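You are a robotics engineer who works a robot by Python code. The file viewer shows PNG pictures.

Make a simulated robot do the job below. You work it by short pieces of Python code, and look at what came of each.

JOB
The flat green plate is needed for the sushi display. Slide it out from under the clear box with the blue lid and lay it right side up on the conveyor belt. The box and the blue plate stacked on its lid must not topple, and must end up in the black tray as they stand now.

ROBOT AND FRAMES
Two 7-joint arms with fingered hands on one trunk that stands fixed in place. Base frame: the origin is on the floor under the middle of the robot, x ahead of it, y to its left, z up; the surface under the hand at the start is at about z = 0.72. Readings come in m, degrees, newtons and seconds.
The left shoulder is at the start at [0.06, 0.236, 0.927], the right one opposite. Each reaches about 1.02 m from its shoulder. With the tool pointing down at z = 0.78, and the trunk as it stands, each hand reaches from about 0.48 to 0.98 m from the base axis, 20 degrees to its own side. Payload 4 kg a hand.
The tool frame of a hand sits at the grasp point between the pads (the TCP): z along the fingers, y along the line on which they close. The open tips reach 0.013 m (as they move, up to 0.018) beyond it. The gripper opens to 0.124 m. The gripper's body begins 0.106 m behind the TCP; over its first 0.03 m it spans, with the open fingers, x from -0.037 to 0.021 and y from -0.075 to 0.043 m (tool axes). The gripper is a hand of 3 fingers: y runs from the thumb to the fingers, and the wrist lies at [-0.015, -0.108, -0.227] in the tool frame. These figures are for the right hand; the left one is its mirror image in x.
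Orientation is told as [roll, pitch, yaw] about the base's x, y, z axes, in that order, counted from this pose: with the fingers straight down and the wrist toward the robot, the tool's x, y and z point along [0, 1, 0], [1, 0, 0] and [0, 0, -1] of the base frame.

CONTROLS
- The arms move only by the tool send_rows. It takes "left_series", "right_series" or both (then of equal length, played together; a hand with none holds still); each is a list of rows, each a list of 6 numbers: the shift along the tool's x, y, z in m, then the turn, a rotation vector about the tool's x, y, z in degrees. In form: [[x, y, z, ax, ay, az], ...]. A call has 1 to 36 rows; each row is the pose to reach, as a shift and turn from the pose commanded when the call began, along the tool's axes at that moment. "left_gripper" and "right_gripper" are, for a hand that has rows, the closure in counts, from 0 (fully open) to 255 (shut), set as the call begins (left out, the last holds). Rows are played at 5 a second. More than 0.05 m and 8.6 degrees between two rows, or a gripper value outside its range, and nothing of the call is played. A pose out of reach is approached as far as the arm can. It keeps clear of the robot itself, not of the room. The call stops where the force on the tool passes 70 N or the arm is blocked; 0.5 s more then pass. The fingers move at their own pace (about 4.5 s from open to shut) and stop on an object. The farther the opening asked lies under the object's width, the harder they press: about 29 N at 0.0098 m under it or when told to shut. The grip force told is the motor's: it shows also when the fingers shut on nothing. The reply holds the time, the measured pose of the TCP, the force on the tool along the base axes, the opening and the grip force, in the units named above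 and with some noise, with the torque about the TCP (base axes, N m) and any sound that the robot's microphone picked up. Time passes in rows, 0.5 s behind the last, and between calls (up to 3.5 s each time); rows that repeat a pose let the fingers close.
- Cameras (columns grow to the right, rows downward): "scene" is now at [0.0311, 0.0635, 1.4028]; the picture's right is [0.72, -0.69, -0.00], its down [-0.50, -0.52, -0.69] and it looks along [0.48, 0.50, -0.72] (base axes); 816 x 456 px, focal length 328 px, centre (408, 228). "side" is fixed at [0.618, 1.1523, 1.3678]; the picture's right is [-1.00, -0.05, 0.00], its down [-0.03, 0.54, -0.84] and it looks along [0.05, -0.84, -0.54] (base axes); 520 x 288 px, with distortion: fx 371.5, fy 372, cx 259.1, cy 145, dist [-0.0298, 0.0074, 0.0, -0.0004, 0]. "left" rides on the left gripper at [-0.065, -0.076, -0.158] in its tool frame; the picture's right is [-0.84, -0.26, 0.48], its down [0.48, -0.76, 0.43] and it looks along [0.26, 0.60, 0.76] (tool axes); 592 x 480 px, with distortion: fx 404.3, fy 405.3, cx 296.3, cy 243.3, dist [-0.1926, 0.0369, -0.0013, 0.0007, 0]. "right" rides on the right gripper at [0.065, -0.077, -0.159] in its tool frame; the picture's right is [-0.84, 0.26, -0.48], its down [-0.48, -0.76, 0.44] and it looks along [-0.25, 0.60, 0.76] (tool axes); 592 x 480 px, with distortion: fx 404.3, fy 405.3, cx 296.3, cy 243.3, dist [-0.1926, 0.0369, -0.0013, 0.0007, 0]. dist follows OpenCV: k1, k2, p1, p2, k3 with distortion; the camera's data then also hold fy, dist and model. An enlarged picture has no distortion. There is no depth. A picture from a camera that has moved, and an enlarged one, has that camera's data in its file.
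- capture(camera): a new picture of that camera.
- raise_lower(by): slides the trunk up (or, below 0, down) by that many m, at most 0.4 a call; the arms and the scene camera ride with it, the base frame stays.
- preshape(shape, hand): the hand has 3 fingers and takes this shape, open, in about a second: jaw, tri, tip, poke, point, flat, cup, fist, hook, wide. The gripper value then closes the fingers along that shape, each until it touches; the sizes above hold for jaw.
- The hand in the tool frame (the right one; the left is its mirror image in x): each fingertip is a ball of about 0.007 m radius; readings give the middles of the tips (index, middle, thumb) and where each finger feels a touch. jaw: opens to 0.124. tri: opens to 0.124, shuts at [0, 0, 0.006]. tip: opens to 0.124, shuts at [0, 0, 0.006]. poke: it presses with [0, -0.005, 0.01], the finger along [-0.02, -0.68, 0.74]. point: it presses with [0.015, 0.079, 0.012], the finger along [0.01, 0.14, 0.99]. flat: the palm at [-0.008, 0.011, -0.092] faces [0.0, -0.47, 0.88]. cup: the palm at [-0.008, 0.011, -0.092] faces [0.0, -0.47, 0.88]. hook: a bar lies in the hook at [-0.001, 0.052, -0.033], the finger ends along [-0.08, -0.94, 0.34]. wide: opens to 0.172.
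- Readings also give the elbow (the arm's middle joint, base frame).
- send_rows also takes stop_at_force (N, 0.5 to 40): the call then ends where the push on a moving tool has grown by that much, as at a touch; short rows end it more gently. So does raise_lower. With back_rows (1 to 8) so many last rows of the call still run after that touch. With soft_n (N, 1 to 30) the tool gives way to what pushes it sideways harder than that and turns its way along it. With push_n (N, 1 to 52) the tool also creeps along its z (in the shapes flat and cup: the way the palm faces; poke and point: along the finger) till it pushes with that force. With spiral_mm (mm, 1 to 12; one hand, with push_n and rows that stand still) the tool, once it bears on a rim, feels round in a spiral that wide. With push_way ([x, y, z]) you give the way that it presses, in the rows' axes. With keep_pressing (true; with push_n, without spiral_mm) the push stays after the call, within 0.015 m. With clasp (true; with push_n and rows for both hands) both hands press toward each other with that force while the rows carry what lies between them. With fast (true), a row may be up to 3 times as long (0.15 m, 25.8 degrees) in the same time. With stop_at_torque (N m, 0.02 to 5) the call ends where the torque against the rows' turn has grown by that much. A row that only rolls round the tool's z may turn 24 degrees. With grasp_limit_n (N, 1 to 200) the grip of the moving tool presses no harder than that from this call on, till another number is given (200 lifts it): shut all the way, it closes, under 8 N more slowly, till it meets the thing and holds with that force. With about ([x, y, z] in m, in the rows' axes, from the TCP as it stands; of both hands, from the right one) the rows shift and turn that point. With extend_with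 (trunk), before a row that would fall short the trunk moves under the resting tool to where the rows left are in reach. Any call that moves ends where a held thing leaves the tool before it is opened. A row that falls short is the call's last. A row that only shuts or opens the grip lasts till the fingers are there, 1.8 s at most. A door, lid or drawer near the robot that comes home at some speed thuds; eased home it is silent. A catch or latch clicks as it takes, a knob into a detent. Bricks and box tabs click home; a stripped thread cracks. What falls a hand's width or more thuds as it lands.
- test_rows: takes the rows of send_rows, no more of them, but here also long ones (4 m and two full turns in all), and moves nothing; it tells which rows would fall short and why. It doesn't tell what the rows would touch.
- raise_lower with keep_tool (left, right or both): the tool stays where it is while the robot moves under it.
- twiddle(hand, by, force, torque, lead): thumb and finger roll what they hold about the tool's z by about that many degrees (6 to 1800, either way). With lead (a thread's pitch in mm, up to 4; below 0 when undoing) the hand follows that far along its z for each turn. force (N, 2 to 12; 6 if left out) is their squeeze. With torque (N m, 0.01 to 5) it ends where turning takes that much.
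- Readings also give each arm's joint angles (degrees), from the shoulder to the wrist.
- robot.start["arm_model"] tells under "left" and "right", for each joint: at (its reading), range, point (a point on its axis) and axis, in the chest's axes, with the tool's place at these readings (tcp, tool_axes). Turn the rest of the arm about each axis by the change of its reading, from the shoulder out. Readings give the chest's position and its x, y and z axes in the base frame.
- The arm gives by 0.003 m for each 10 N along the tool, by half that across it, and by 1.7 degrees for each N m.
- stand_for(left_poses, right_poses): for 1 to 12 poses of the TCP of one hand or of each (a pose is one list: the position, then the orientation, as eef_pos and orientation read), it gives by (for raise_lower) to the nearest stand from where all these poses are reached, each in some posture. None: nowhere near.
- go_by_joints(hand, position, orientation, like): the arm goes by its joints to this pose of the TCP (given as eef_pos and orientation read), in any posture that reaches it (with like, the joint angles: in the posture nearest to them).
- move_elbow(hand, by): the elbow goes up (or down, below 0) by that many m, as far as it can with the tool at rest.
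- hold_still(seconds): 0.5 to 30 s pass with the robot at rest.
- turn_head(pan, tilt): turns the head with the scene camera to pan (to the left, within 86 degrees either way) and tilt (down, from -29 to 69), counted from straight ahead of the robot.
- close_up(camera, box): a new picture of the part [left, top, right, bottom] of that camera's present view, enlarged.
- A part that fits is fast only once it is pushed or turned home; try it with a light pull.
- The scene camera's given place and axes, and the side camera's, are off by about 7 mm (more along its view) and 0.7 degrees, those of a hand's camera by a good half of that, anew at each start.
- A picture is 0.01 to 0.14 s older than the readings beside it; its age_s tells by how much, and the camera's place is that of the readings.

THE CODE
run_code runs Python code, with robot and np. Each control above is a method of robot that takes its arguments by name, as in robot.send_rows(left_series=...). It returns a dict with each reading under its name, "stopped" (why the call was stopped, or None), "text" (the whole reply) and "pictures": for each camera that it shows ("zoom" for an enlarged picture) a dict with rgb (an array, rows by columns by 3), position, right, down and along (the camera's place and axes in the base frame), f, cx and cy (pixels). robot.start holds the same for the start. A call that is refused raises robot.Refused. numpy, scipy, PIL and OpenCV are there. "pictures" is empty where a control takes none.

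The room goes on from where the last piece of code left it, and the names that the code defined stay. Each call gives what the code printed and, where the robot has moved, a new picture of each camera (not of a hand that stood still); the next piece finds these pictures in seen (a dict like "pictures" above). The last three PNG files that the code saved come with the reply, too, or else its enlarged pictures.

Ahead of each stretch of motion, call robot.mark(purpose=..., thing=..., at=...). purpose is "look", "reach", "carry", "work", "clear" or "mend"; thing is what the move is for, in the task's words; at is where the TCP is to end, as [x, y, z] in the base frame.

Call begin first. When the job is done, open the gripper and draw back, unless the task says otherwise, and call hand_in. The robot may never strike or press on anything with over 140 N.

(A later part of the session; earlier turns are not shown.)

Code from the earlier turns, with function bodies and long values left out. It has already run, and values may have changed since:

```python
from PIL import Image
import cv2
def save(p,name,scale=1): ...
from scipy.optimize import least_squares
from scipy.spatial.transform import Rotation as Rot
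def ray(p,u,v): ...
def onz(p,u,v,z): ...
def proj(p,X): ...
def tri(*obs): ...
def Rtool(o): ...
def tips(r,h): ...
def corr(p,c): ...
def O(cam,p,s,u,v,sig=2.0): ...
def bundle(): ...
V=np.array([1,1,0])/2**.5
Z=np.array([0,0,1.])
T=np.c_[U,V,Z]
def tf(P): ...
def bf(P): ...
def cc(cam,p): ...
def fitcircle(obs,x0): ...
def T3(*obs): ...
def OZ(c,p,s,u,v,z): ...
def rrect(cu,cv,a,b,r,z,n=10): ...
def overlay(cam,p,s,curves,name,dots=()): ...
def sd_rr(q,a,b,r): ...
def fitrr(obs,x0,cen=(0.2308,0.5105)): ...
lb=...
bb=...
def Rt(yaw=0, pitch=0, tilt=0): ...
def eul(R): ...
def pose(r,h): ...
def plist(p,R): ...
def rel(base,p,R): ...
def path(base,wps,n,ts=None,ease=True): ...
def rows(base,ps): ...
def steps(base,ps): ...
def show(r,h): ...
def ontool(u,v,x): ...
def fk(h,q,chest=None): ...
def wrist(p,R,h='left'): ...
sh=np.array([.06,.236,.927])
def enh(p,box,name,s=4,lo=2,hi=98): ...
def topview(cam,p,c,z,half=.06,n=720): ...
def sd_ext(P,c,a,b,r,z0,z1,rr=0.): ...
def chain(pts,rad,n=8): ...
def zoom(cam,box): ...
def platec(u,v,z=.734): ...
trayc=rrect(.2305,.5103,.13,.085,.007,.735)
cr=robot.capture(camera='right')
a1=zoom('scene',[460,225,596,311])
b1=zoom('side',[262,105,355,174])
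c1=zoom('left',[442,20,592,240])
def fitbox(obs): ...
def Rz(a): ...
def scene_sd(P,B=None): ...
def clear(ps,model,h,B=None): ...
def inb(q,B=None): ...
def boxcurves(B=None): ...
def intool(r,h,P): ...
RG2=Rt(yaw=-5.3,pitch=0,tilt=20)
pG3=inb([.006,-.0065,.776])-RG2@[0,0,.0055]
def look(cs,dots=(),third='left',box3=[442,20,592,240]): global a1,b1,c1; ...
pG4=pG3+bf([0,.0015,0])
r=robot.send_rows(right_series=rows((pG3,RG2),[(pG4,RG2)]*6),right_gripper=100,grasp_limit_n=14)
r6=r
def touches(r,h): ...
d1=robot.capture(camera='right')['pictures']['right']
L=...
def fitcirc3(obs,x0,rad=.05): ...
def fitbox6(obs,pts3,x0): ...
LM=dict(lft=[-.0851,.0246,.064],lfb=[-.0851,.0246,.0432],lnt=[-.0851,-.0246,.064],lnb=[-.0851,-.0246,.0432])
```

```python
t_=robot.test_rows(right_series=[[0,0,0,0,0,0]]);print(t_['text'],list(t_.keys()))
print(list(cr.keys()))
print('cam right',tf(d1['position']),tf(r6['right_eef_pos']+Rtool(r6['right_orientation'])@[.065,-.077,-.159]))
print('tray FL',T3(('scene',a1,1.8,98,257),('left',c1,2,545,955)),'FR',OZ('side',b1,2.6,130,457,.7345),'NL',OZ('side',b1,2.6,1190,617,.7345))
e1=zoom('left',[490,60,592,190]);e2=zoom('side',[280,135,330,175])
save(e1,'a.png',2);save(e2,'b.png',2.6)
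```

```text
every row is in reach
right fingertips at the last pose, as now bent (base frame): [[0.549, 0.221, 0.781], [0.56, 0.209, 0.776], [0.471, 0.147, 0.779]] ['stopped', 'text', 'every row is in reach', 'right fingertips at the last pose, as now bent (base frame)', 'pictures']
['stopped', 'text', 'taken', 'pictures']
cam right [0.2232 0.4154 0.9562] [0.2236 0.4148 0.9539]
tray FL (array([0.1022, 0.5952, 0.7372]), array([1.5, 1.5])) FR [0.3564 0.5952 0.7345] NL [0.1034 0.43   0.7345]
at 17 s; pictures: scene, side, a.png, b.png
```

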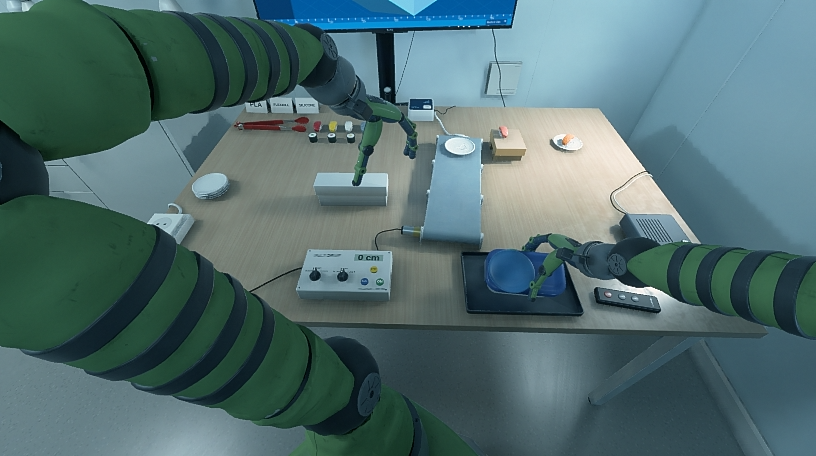

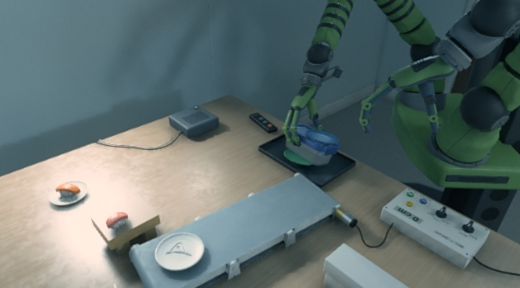

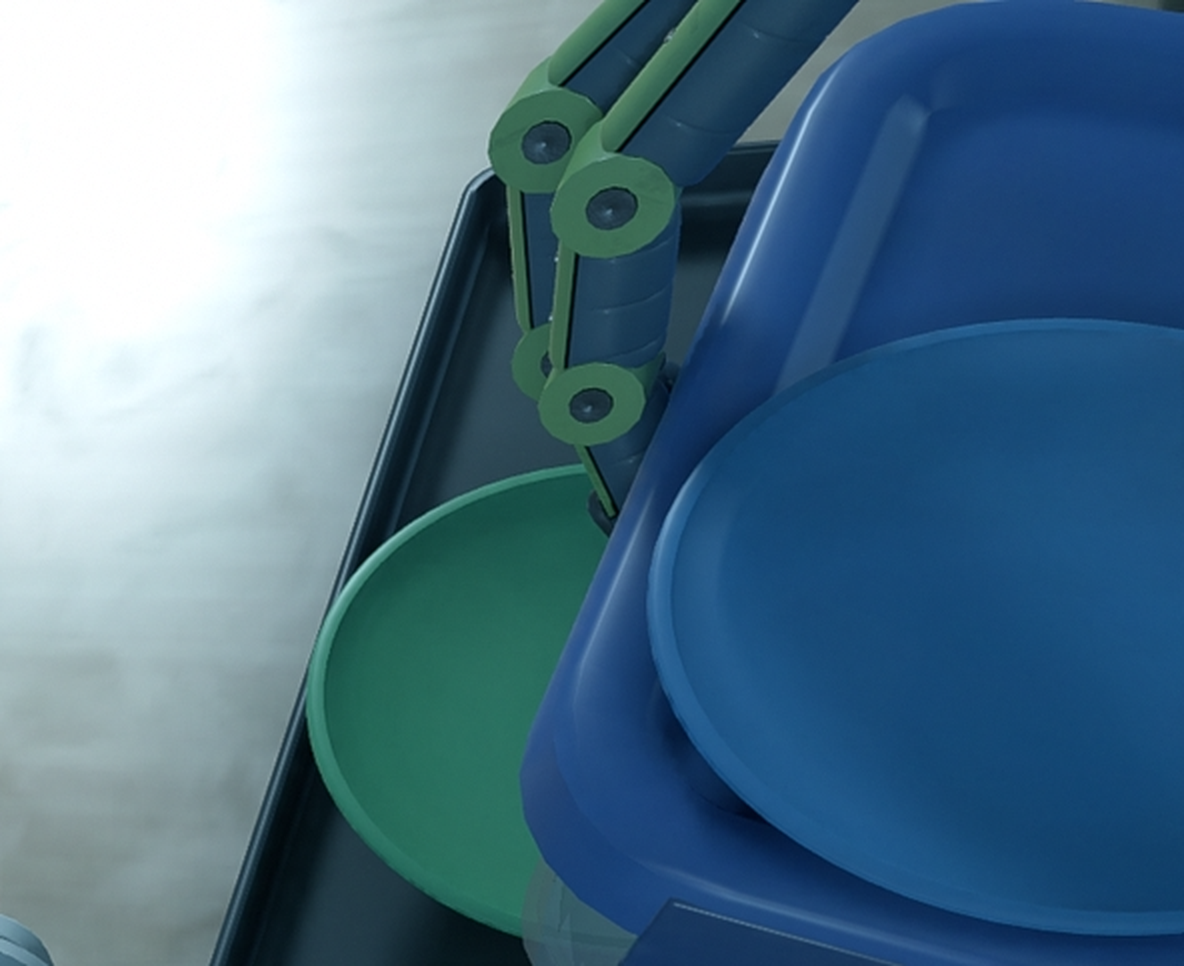

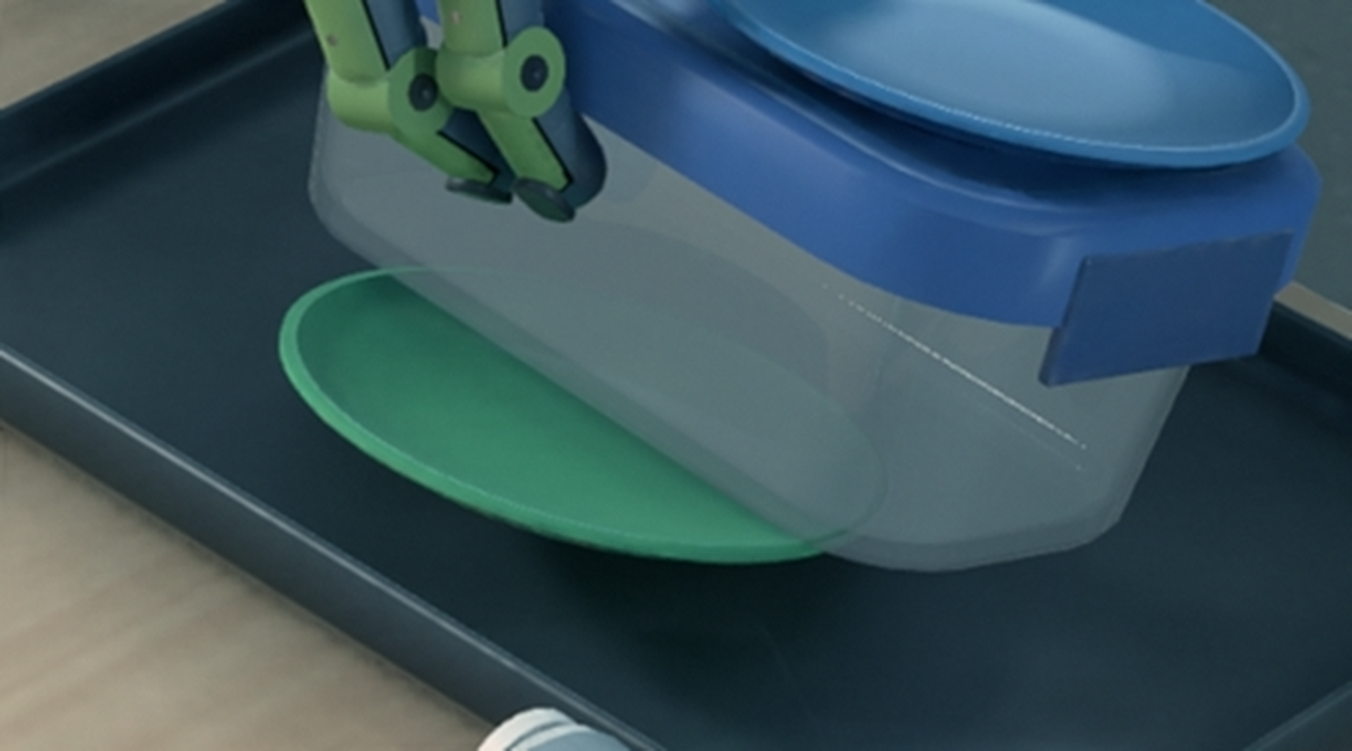

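```python
pG5=pG4+bf([0,-.0015,.002])
robot.mark(purpose='mend',thing='clear box with the blue lid (ease the squeeze, steady it)',at=pG5.tolist())
r=robot.send_rows(right_series=rows((pG4,RG2),path((pG4,RG2),[(pG5,RG2)],3)),right_gripper=53,grasp_limit_n=4)
show(r,'right');r7=r;print(touches(r,'right'))
def circ3(c,rv,rad=.05):
    Rb=Rot.from_rotvec(np.radians([rv[0],rv[1],0])).as_matrix();t=np.linspace(0,2*np.pi,61)
    return bf(np.c_[rad*np.cos(t),rad*np.sin(t),0*t]@Rb.T+c)
def box6(c,rv):
    Rb=Rot.from_rotvec(np.radians(rv)).as_matrix()
    return [bf((tf(k)-[0,0,.735])@Rb.T+c) for k in(rrect(0,0,.0845,.0487,.03,.7877),rrect(0,0,.0845,.0487,.03,.802),rrect(0,0,*bb))]
trayc=rrect(.2305,.5128,.13,.085,.007,.735)
cs=box6([.228,.5138,.733],[16.1,-.2,-4.5])+[circ3([.1934,.4898,.8061],[14.5,-.6]),circ3([.2245,.5453,.742],[14.05,-1.66]),trayc]
look(cs,tips(r,'right'))
```

```text
t 19.3 stopped None
right tcp(table) [0.237  0.4913 0.7841] ori [20.0, -0.1, 40.2] F(table) [-0.6364  1.6263  0.7   ] M(table) [-0.0283 -0.0141 -0.01  ] w 0.0973 gf 0.1
 tips tool [[0.0084, 0.0562, 0.0046], [-0.008, 0.0572, 0.005], [0.0001, -0.0583, 0.0039]]
 tips table [[0.2323, 0.5481, 0.7827], [0.2476, 0.5478, 0.7768], [0.2307, 0.4333, 0.7804]]
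  right joints allow a turn about the tool's z of [190.0, -190.0]
[]
at 19 s; pictures: scene, right, side, a.png, b.png, c.png
```

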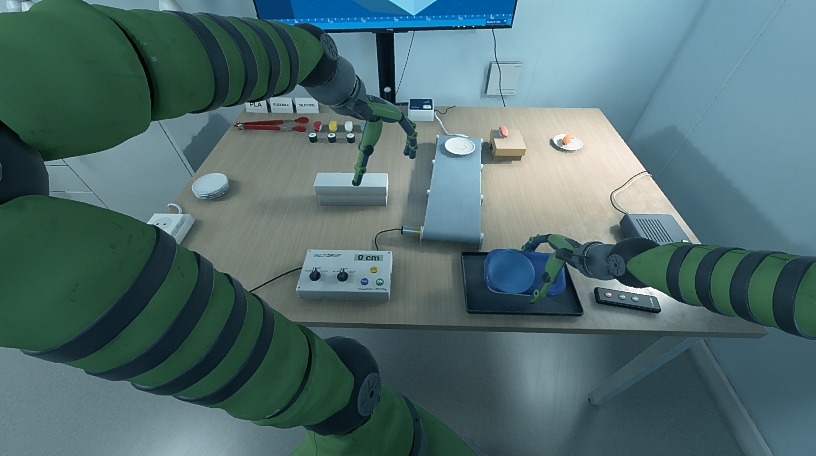

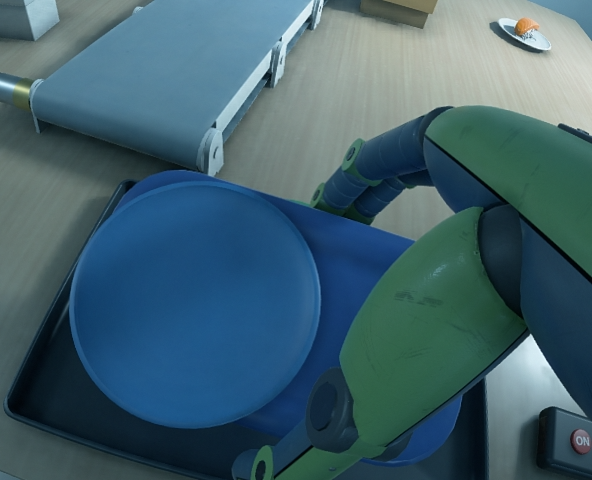

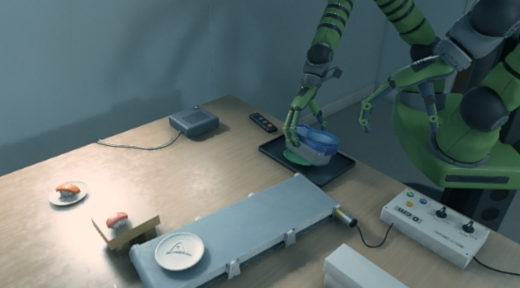

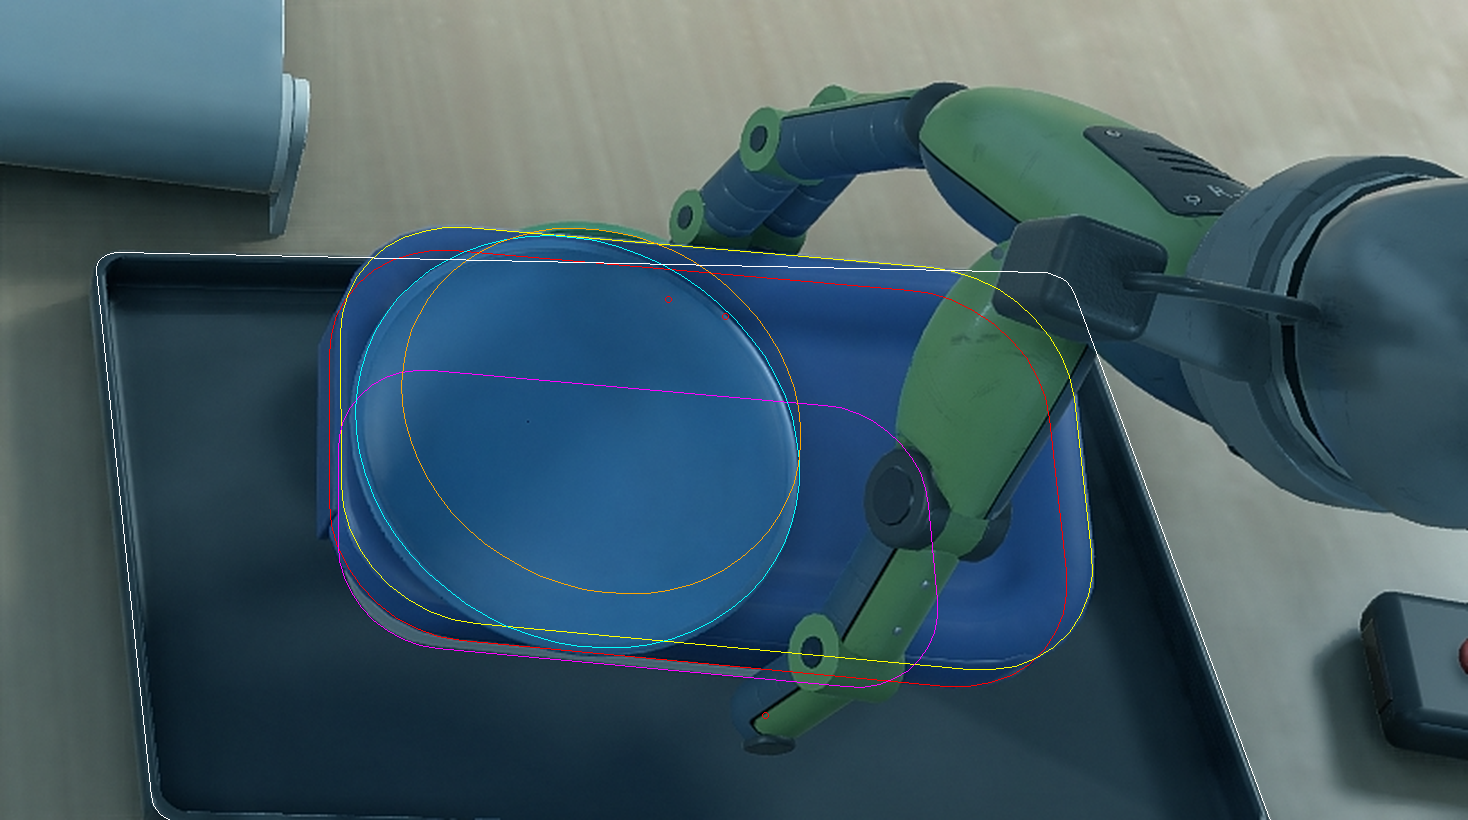

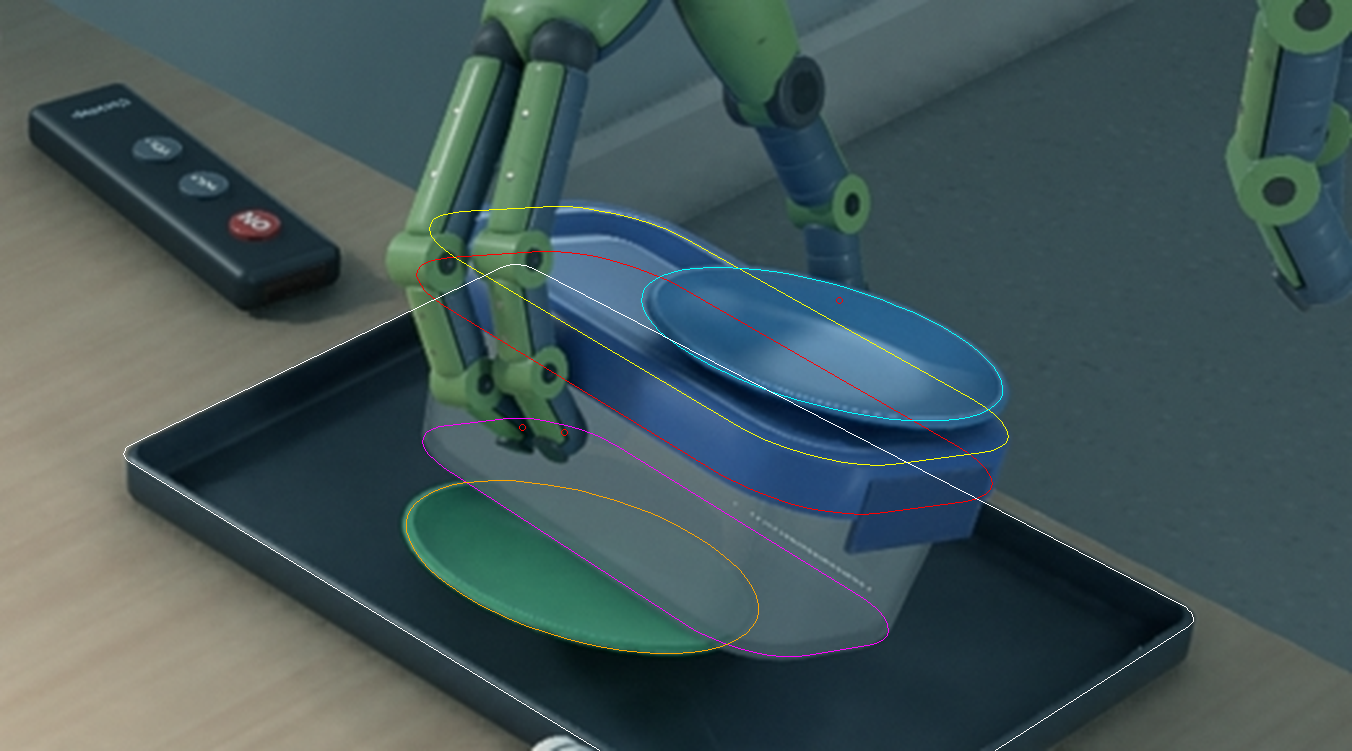

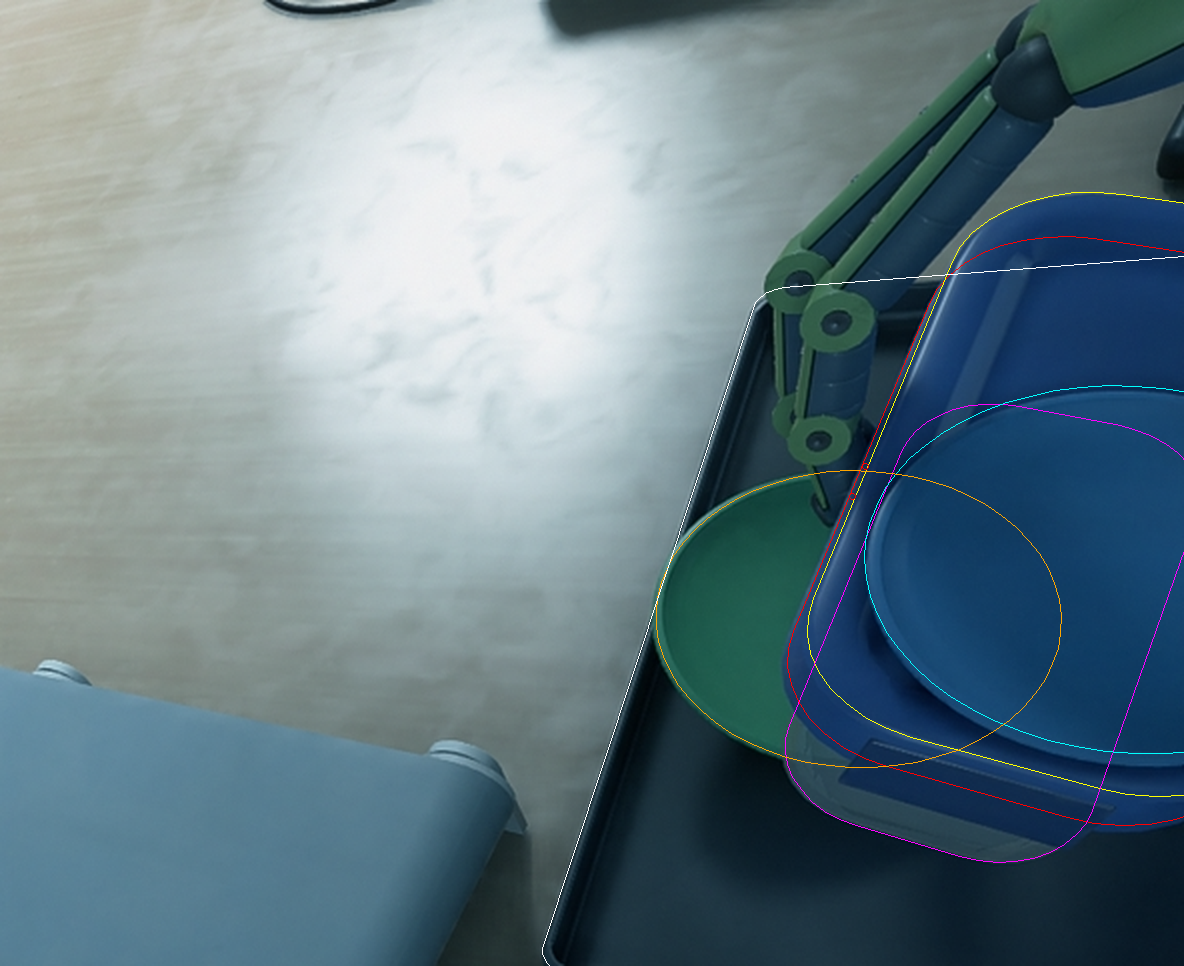

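```python
old=seen['right']['rgb'].astype(float)
d1=robot.capture(camera='right')['pictures']['right']
look([],())
df=np.abs(cv2.GaussianBlur(old,(0,0),1)-cv2.GaussianBlur(d1['rgb'].astype(float),(0,0),1)).mean(2)
Image.fromarray(np.clip(df*12,0,255).astype(np.uint8)).save('d.png')
save(b1,'b.png',2.6);save(c1,'c.png',2)
```

```text
at 19 s; pictures: d.png, b.png, c.png
```

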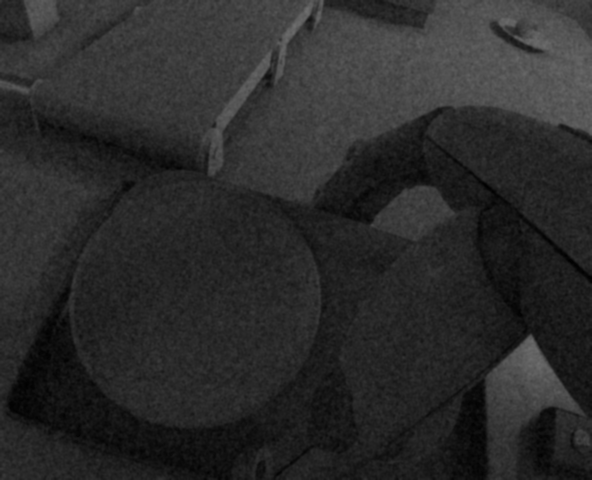

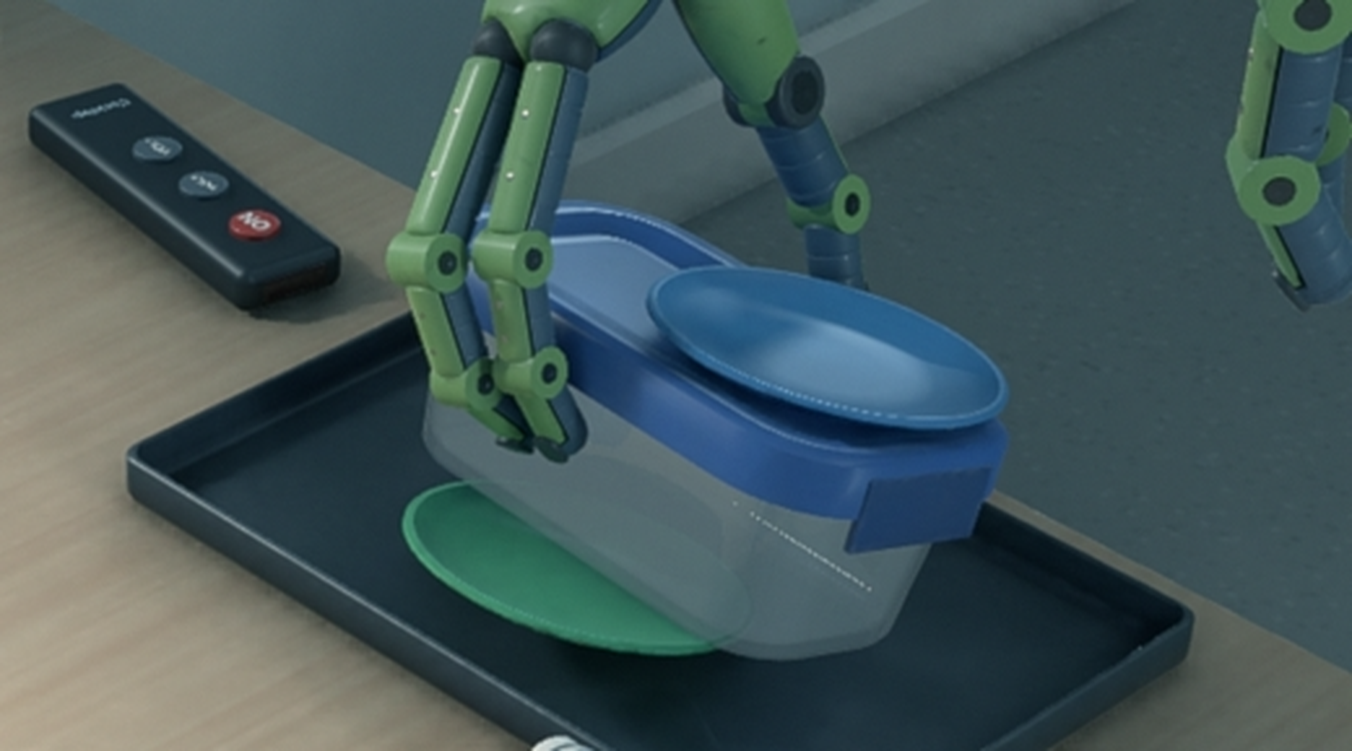

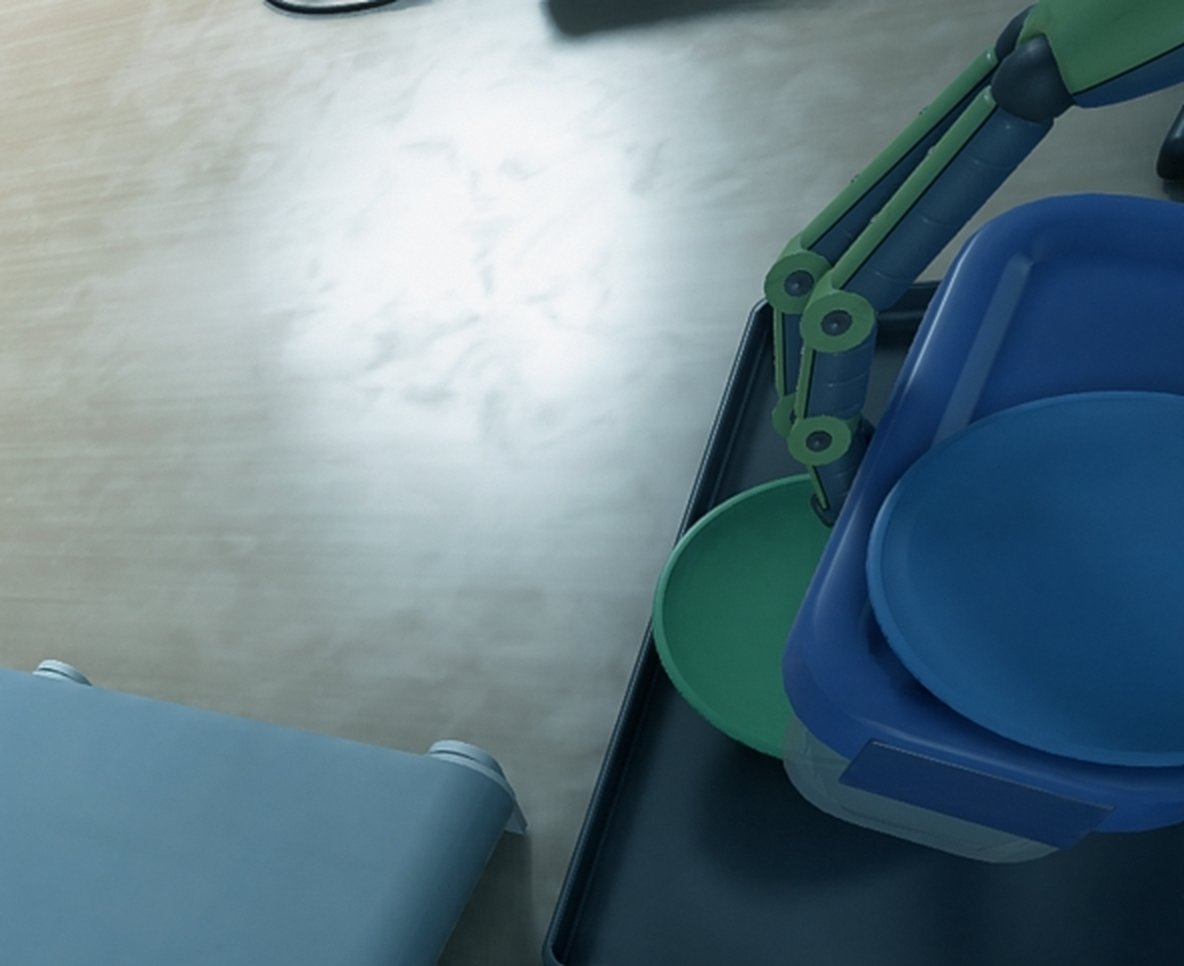

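```python
gc,grv,e=fitcirc3([('scene',a1,1.8,[(527,228),(580,221),(640,231)]),
 ('side',b1,2.6,[(401,524),(422,493),(455,483),(437,582),(528,629),(660,655),(718,650)]),
 ('left',c1,2,[(652,615),(686,533),(757,486),(808,475),(686,698),(778,756)])],[.2245,.546,.742,.25,-0.02])
print(gc,grv,e)
Rg=T@Rot.from_rotvec(np.radians([grv[0],grv[1],0])).as_matrix()@T.T
def pinch_pose(a,pitch,rho,zeta,w):
    R=Rg@Rt(yaw=a,pitch=pitch)
    f=bf(gc)+Rg@bf([-rho*np.sin(np.radians(a)),rho*np.cos(np.radians(a)),zeta])
    return f-R@[0,w/2+.007,.005],R
pN,RN=pinch_pose(22,-39,.0447,-.011,.018)
print(tf(pN),eul(RN),'wrist',tf(wrist(pN,RN)),'cam',tf(pN+RN@[-.065,-.076,-.158]))
print('tips',tf(pN+np.array([[-.008,.016,.005],[.009,.016,.005],[0,-.017,.007]])@RN.T))
pH=pN+bf([-.008,.028,.042])
bl_=pose(r,'left')
psL=path(bl_,[(pH+bf([-.045,.02,.065]),bl_[1]@Rot.from_rotvec(.88*Rot.from_matrix(bl_[1].T@RN).as_rotvec()).as_matrix()),(pH,RN)],20,ts=[.76,1])
print(steps(bl_,psL))
dpl=Rg@V
pOut=pN+dpl*.075+.005*Z
RB=Rt(yaw=15,pitch=-30);pB=bf([.09,.80,.78])
print(robot.test_rows(left_series=rows(bl_,psL+[(pN,RN),(pOut,RN),(pOut+bf([0,.04,.05]),RN),(pB+.03*Z,RB),(pB,RB)]))['text'])
for p,R in psL[::2]: print(tf(p),tf(wrist(p,R)),round(np.linalg.norm(wrist(p,R)-sh),3))
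```

```text
[0.2249 0.5469 0.7419] [14.6473 -1.985 ] 1.0
[0.2114 0.5779 0.7526] [-8.0801 25.868  62.6327] wrist [0.1668 0.5637 1.0001] cam [0.2504 0.5944 0.9348]
tips [[0.2157 0.5927 0.7422]
 [0.2    0.5866 0.7401]
 [0.2178 0.5608 0.7538]]
(np.float64(0.025589412234698284), np.float64(5.720641804134165))
every row is in reach
left fingertips at the last pose, as now bent (base frame): [[0.663, 0.548, 0.743], [0.649, 0.557, 0.743], [0.598, 0.45, 0.814]]
[-0.0755  0.5998  0.9975] [-0.161   0.5355  1.2255] 0.444
[-0.0509  0.6057  0.9896] [-0.1301  0.5436  1.2204] 0.445
[-0.015   0.613   0.9759] [-0.0859  0.5554  1.2106] 0.449
[0.0273 0.6194 0.956 ] [-0.0348  0.5688  1.1948] 0.457
[0.071  0.6236 0.9305] [0.0162 0.5818 1.1727] 0.468
[0.1117 0.6255 0.9013] [0.0619 0.5926 1.1459] 0.479
[0.1463 0.6259 0.8714] [0.0993 0.6006 1.1175] 0.489
[0.1728 0.6236 0.8431] [0.1273 0.6037 1.09  ] 0.495
[0.1904 0.6149 0.8174] [0.1455 0.5985 1.0646] 0.493
[0.2006 0.6079 0.7996] [0.156  0.5932 1.047 ] 0.49
at 19 s; pictures: scene, side
```

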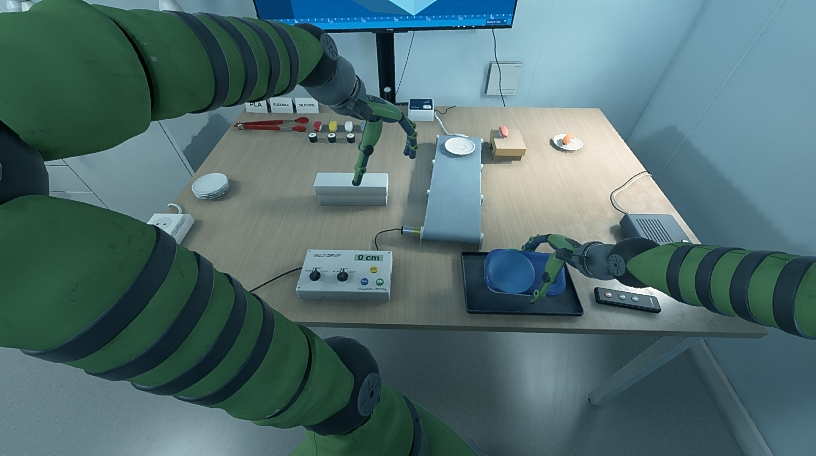

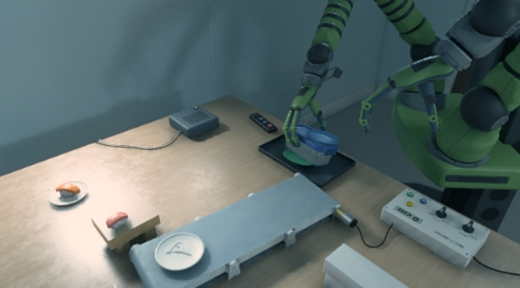

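```python
robot.mark(purpose='reach',thing='flat green plate',at=pN.tolist())
r=robot.send_rows(left_series=rows(bl_,psL),left_gripper=224)
show(r,'left');show(r,'right');r8=r
print('goal',tf(pH),eul(RN))
cs=box6([.228,.5138,.733],[16.1,-.2,-4.5])+[circ3([.1915,.4895,.8061],[14.5,-.6]),circ3(gc,grv),trayc]
a1=zoom('scene',[440,195,596,311]);b1=zoom('side',[250,95,355,180]);c1=robot.capture(camera='left')['pictures']['left']
dots=tips(r,'left')
overlay('scene',a1,1.8,cs,'a.png',dots);overlay('side',b1,2.6,cs,'b.png',dots);overlay('left',c1,2,cs,'c.png',dots)
```

```text
t 24.5 stopped None
left tcp(table) [0.2026 0.6044 0.7944] ori [-7.9, 25.5, 62.7] F(table) [0.8485 0.1414 0.5   ] M(table) [ 0.0071 -0.0212 -0.06  ] w 0.0151 gf 0.0
 tips tool [[-0.0081, 0.014, 0.0049], [0.0097, 0.0156, 0.005], [-0.0003, -0.0156, 0.0084]]
 tips table [[0.2075, 0.6175, 0.785], [0.1906, 0.6125, 0.782], [0.2093, 0.588, 0.7936]]
  left joints allow a turn about the tool's z of [260.0, -150.0]
t 24.5 stopped None
right tcp(table) [0.2369 0.4912 0.7842] ori [20.0, -0.1, 40.2] F(table) [-0.1414 -0.5657 -0.5   ] M(table) [0.0354 0.0212 0.01  ] w 0.0973 gf 0.1
 tips tool [[0.0084, 0.0562, 0.0046], [-0.008, 0.0572, 0.005], [0.0001, -0.0583, 0.0039]]
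 tips table [[0.2322, 0.548, 0.7828], [0.2475, 0.5477, 0.7769], [0.2306, 0.4332, 0.7805]]
  left joints allow a turn about the tool's z of [260.0, -150.0]
goal [0.2034 0.6059 0.7946] [-8.0801 25.868  62.6327]
at 24 s; pictures: scene, left, side, a.png, b.png, c.png
```

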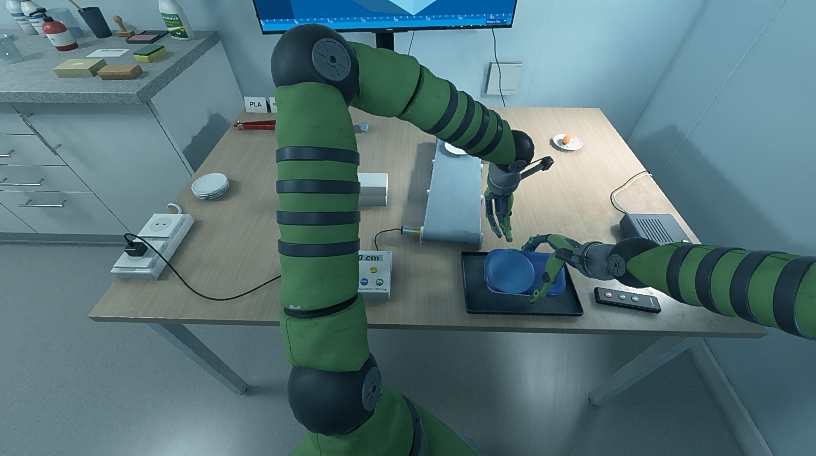

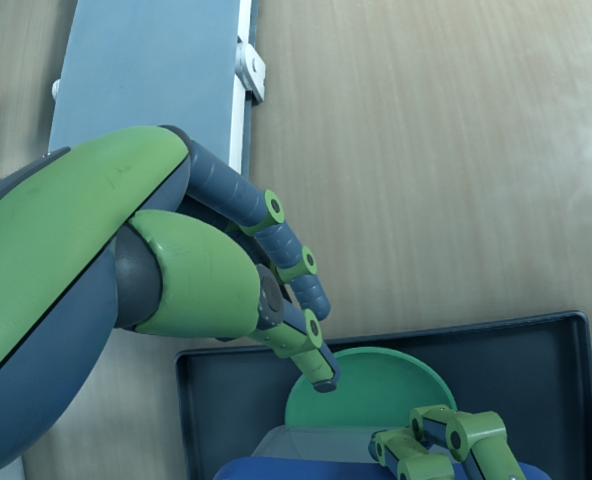

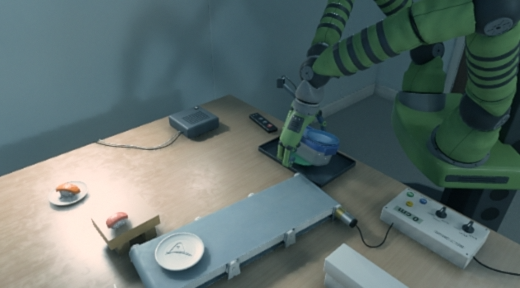

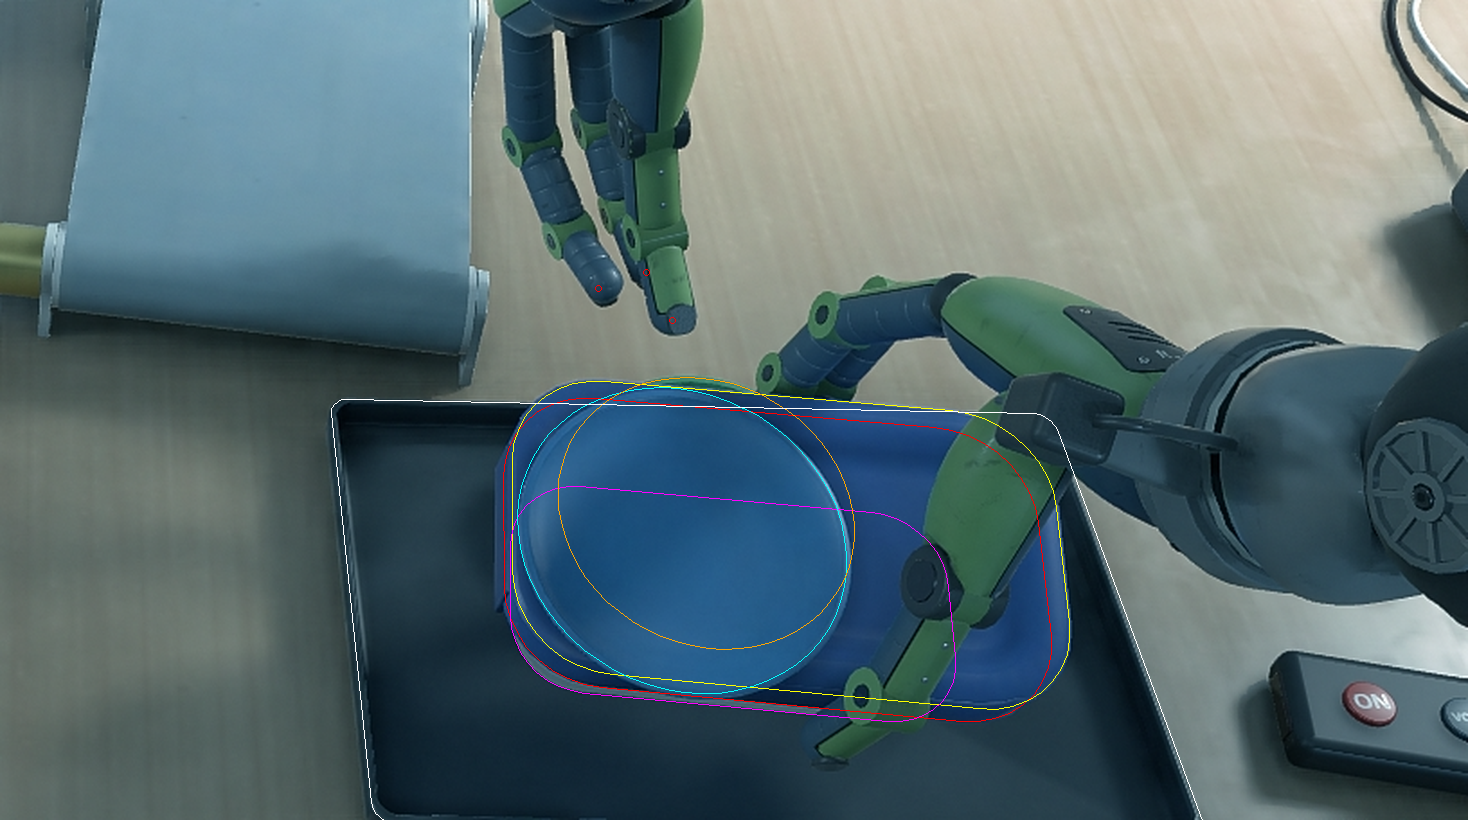

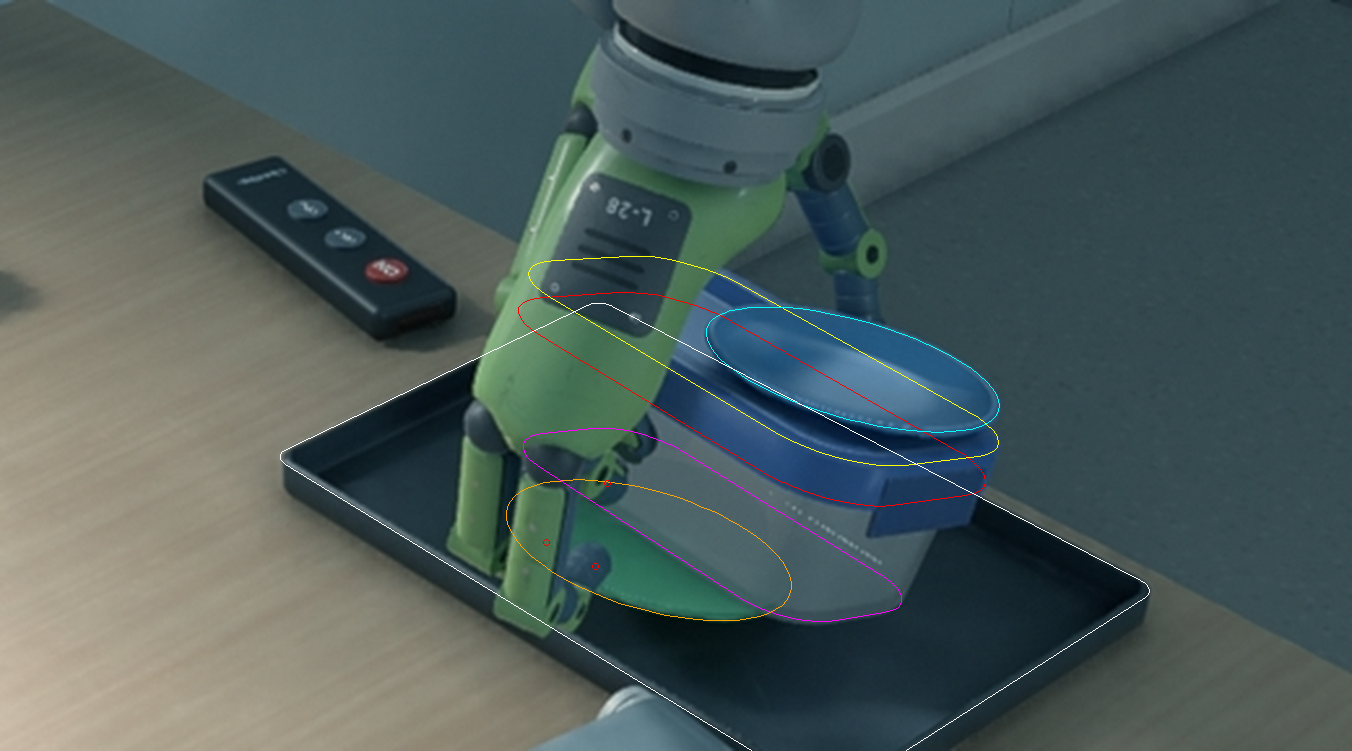

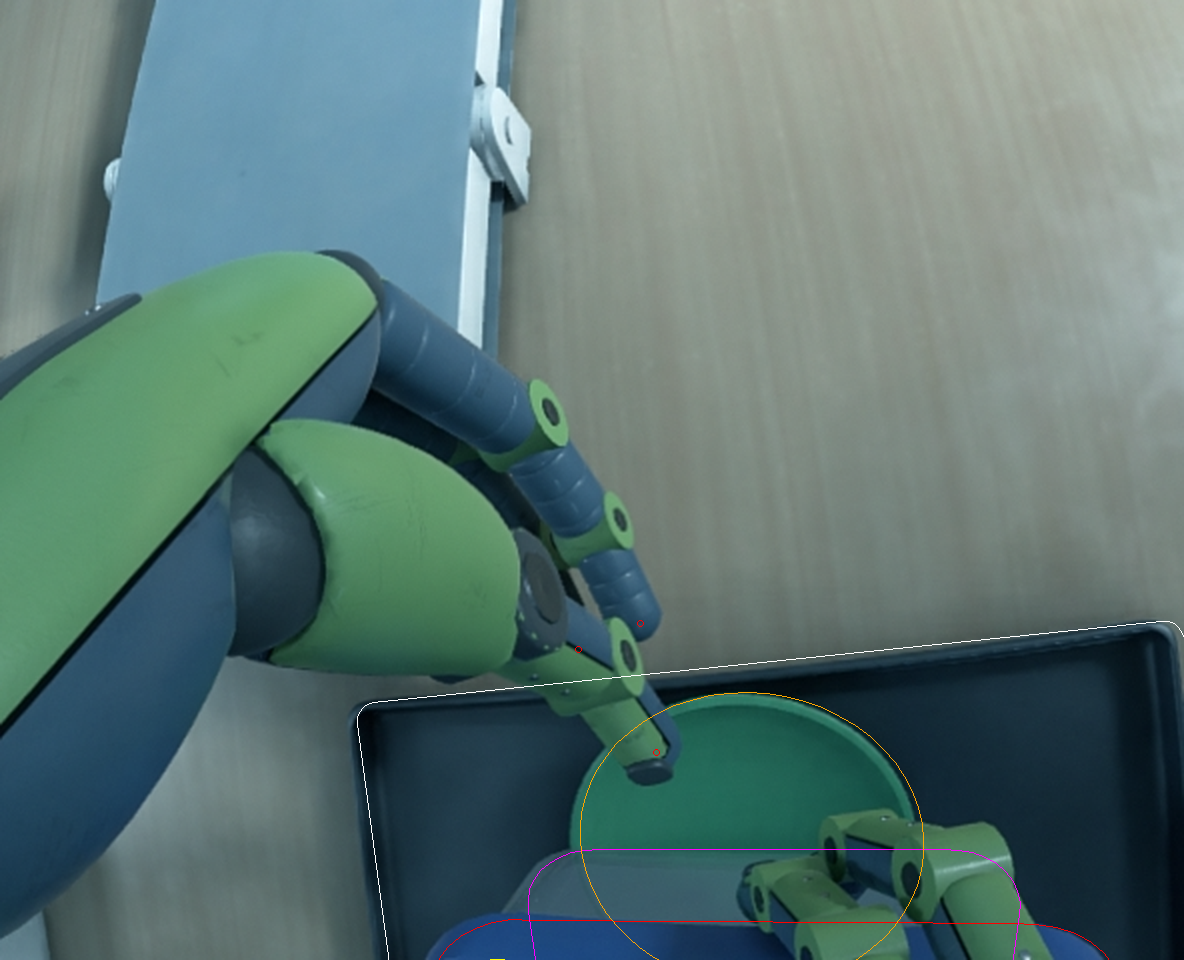

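```python
p0,R0=pose(r8,'left')
def ontool(cam,p,s,u,v,x):
    o,d=ray(cc(cam,p),u/s,v/s);o=R0.T@(o-p0);d=R0.T@d;return o+d*(x-o[0])/d[0]
for n,u,v,x in[('tIP',628,655,-.0115),('tMCP',541,590,-.018),('iDIP',620,520,-.0165),('iPIP',550,410,-.019),('itip',635,613,-.008),('ttip',653,750,0)]: print(n,ontool('left',c1,2,u,v,x))
print('mDIP',intool(r8,'left',T3(('scene',a1,1.8,551,242),('side',b1,2.6,576,613))[0]))
print('mPIP',intool(r8,'left',T3(('scene',a1,1.8,512,147),('side',b1,2.6,556,617))[0]))
print('mtip',intool(r8,'left',T3(('scene',a1,1.8,603,281),('side',b1,2.6,590,563))[0]))
print('ttip',intool(r8,'left',T3(('scene',a1,1.8,674,313),('left',c1,2,653,750),('side',b1,2.6,606,483))[0]))
print('tIPc',intool(r8,'left',T3(('scene',a1,1.8,656,235),('left',c1,2,592,675))[0]))
print('iDIP',intool(r8,'left',T3(('scene',a1,1.8,626,213),('left',c1,2,592,537))[0]))
e1=zoom('left',[250,270,470,440]);save(e1,'a.png',2)
print('wall outer/inner',OZ('left',c1,2,800,668,.735),OZ('left',c1,2,800,676,.735))
g3=fitcirc3([('scene',a1,1.8,[(648,384),(690,376),(735,385)]),('left',c1,2,[(570,835),(583,775),(610,738),(680,703),(740,693),(820,709),(885,762),(912,815)])],list(gc)+list(np.radians(grv)));print(g3)
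```

```text
tIP [-0.0115 -0.004  -0.0198]
tMCP [-0.018  -0.01   -0.0656]
iDIP [-0.0165  0.0334 -0.0097]
iPIP [-0.019   0.0477 -0.0393]
itip [-0.008   0.0166  0.0037]
ttip [ 0.     -0.0151  0.0077]
mDIP [ 0.014   0.0386 -0.0061]
mPIP [ 0.0157  0.057  -0.0377]
mtip [0.0078 0.0159 0.0031]
ttip [-0.0008 -0.0152  0.0064]
tIPc [-0.0034 -0.0053 -0.0201]
iDIP [-0.0105  0.0297 -0.0129]
wall outer/inner [0.2452 0.5982 0.735 ] [0.2449 0.5958 0.735 ]
(array([0.2222, 0.5465, 0.7448]), array([10.7721, -2.8768]), np.float64(1.3))
at 24 s; pictures: a.png
```

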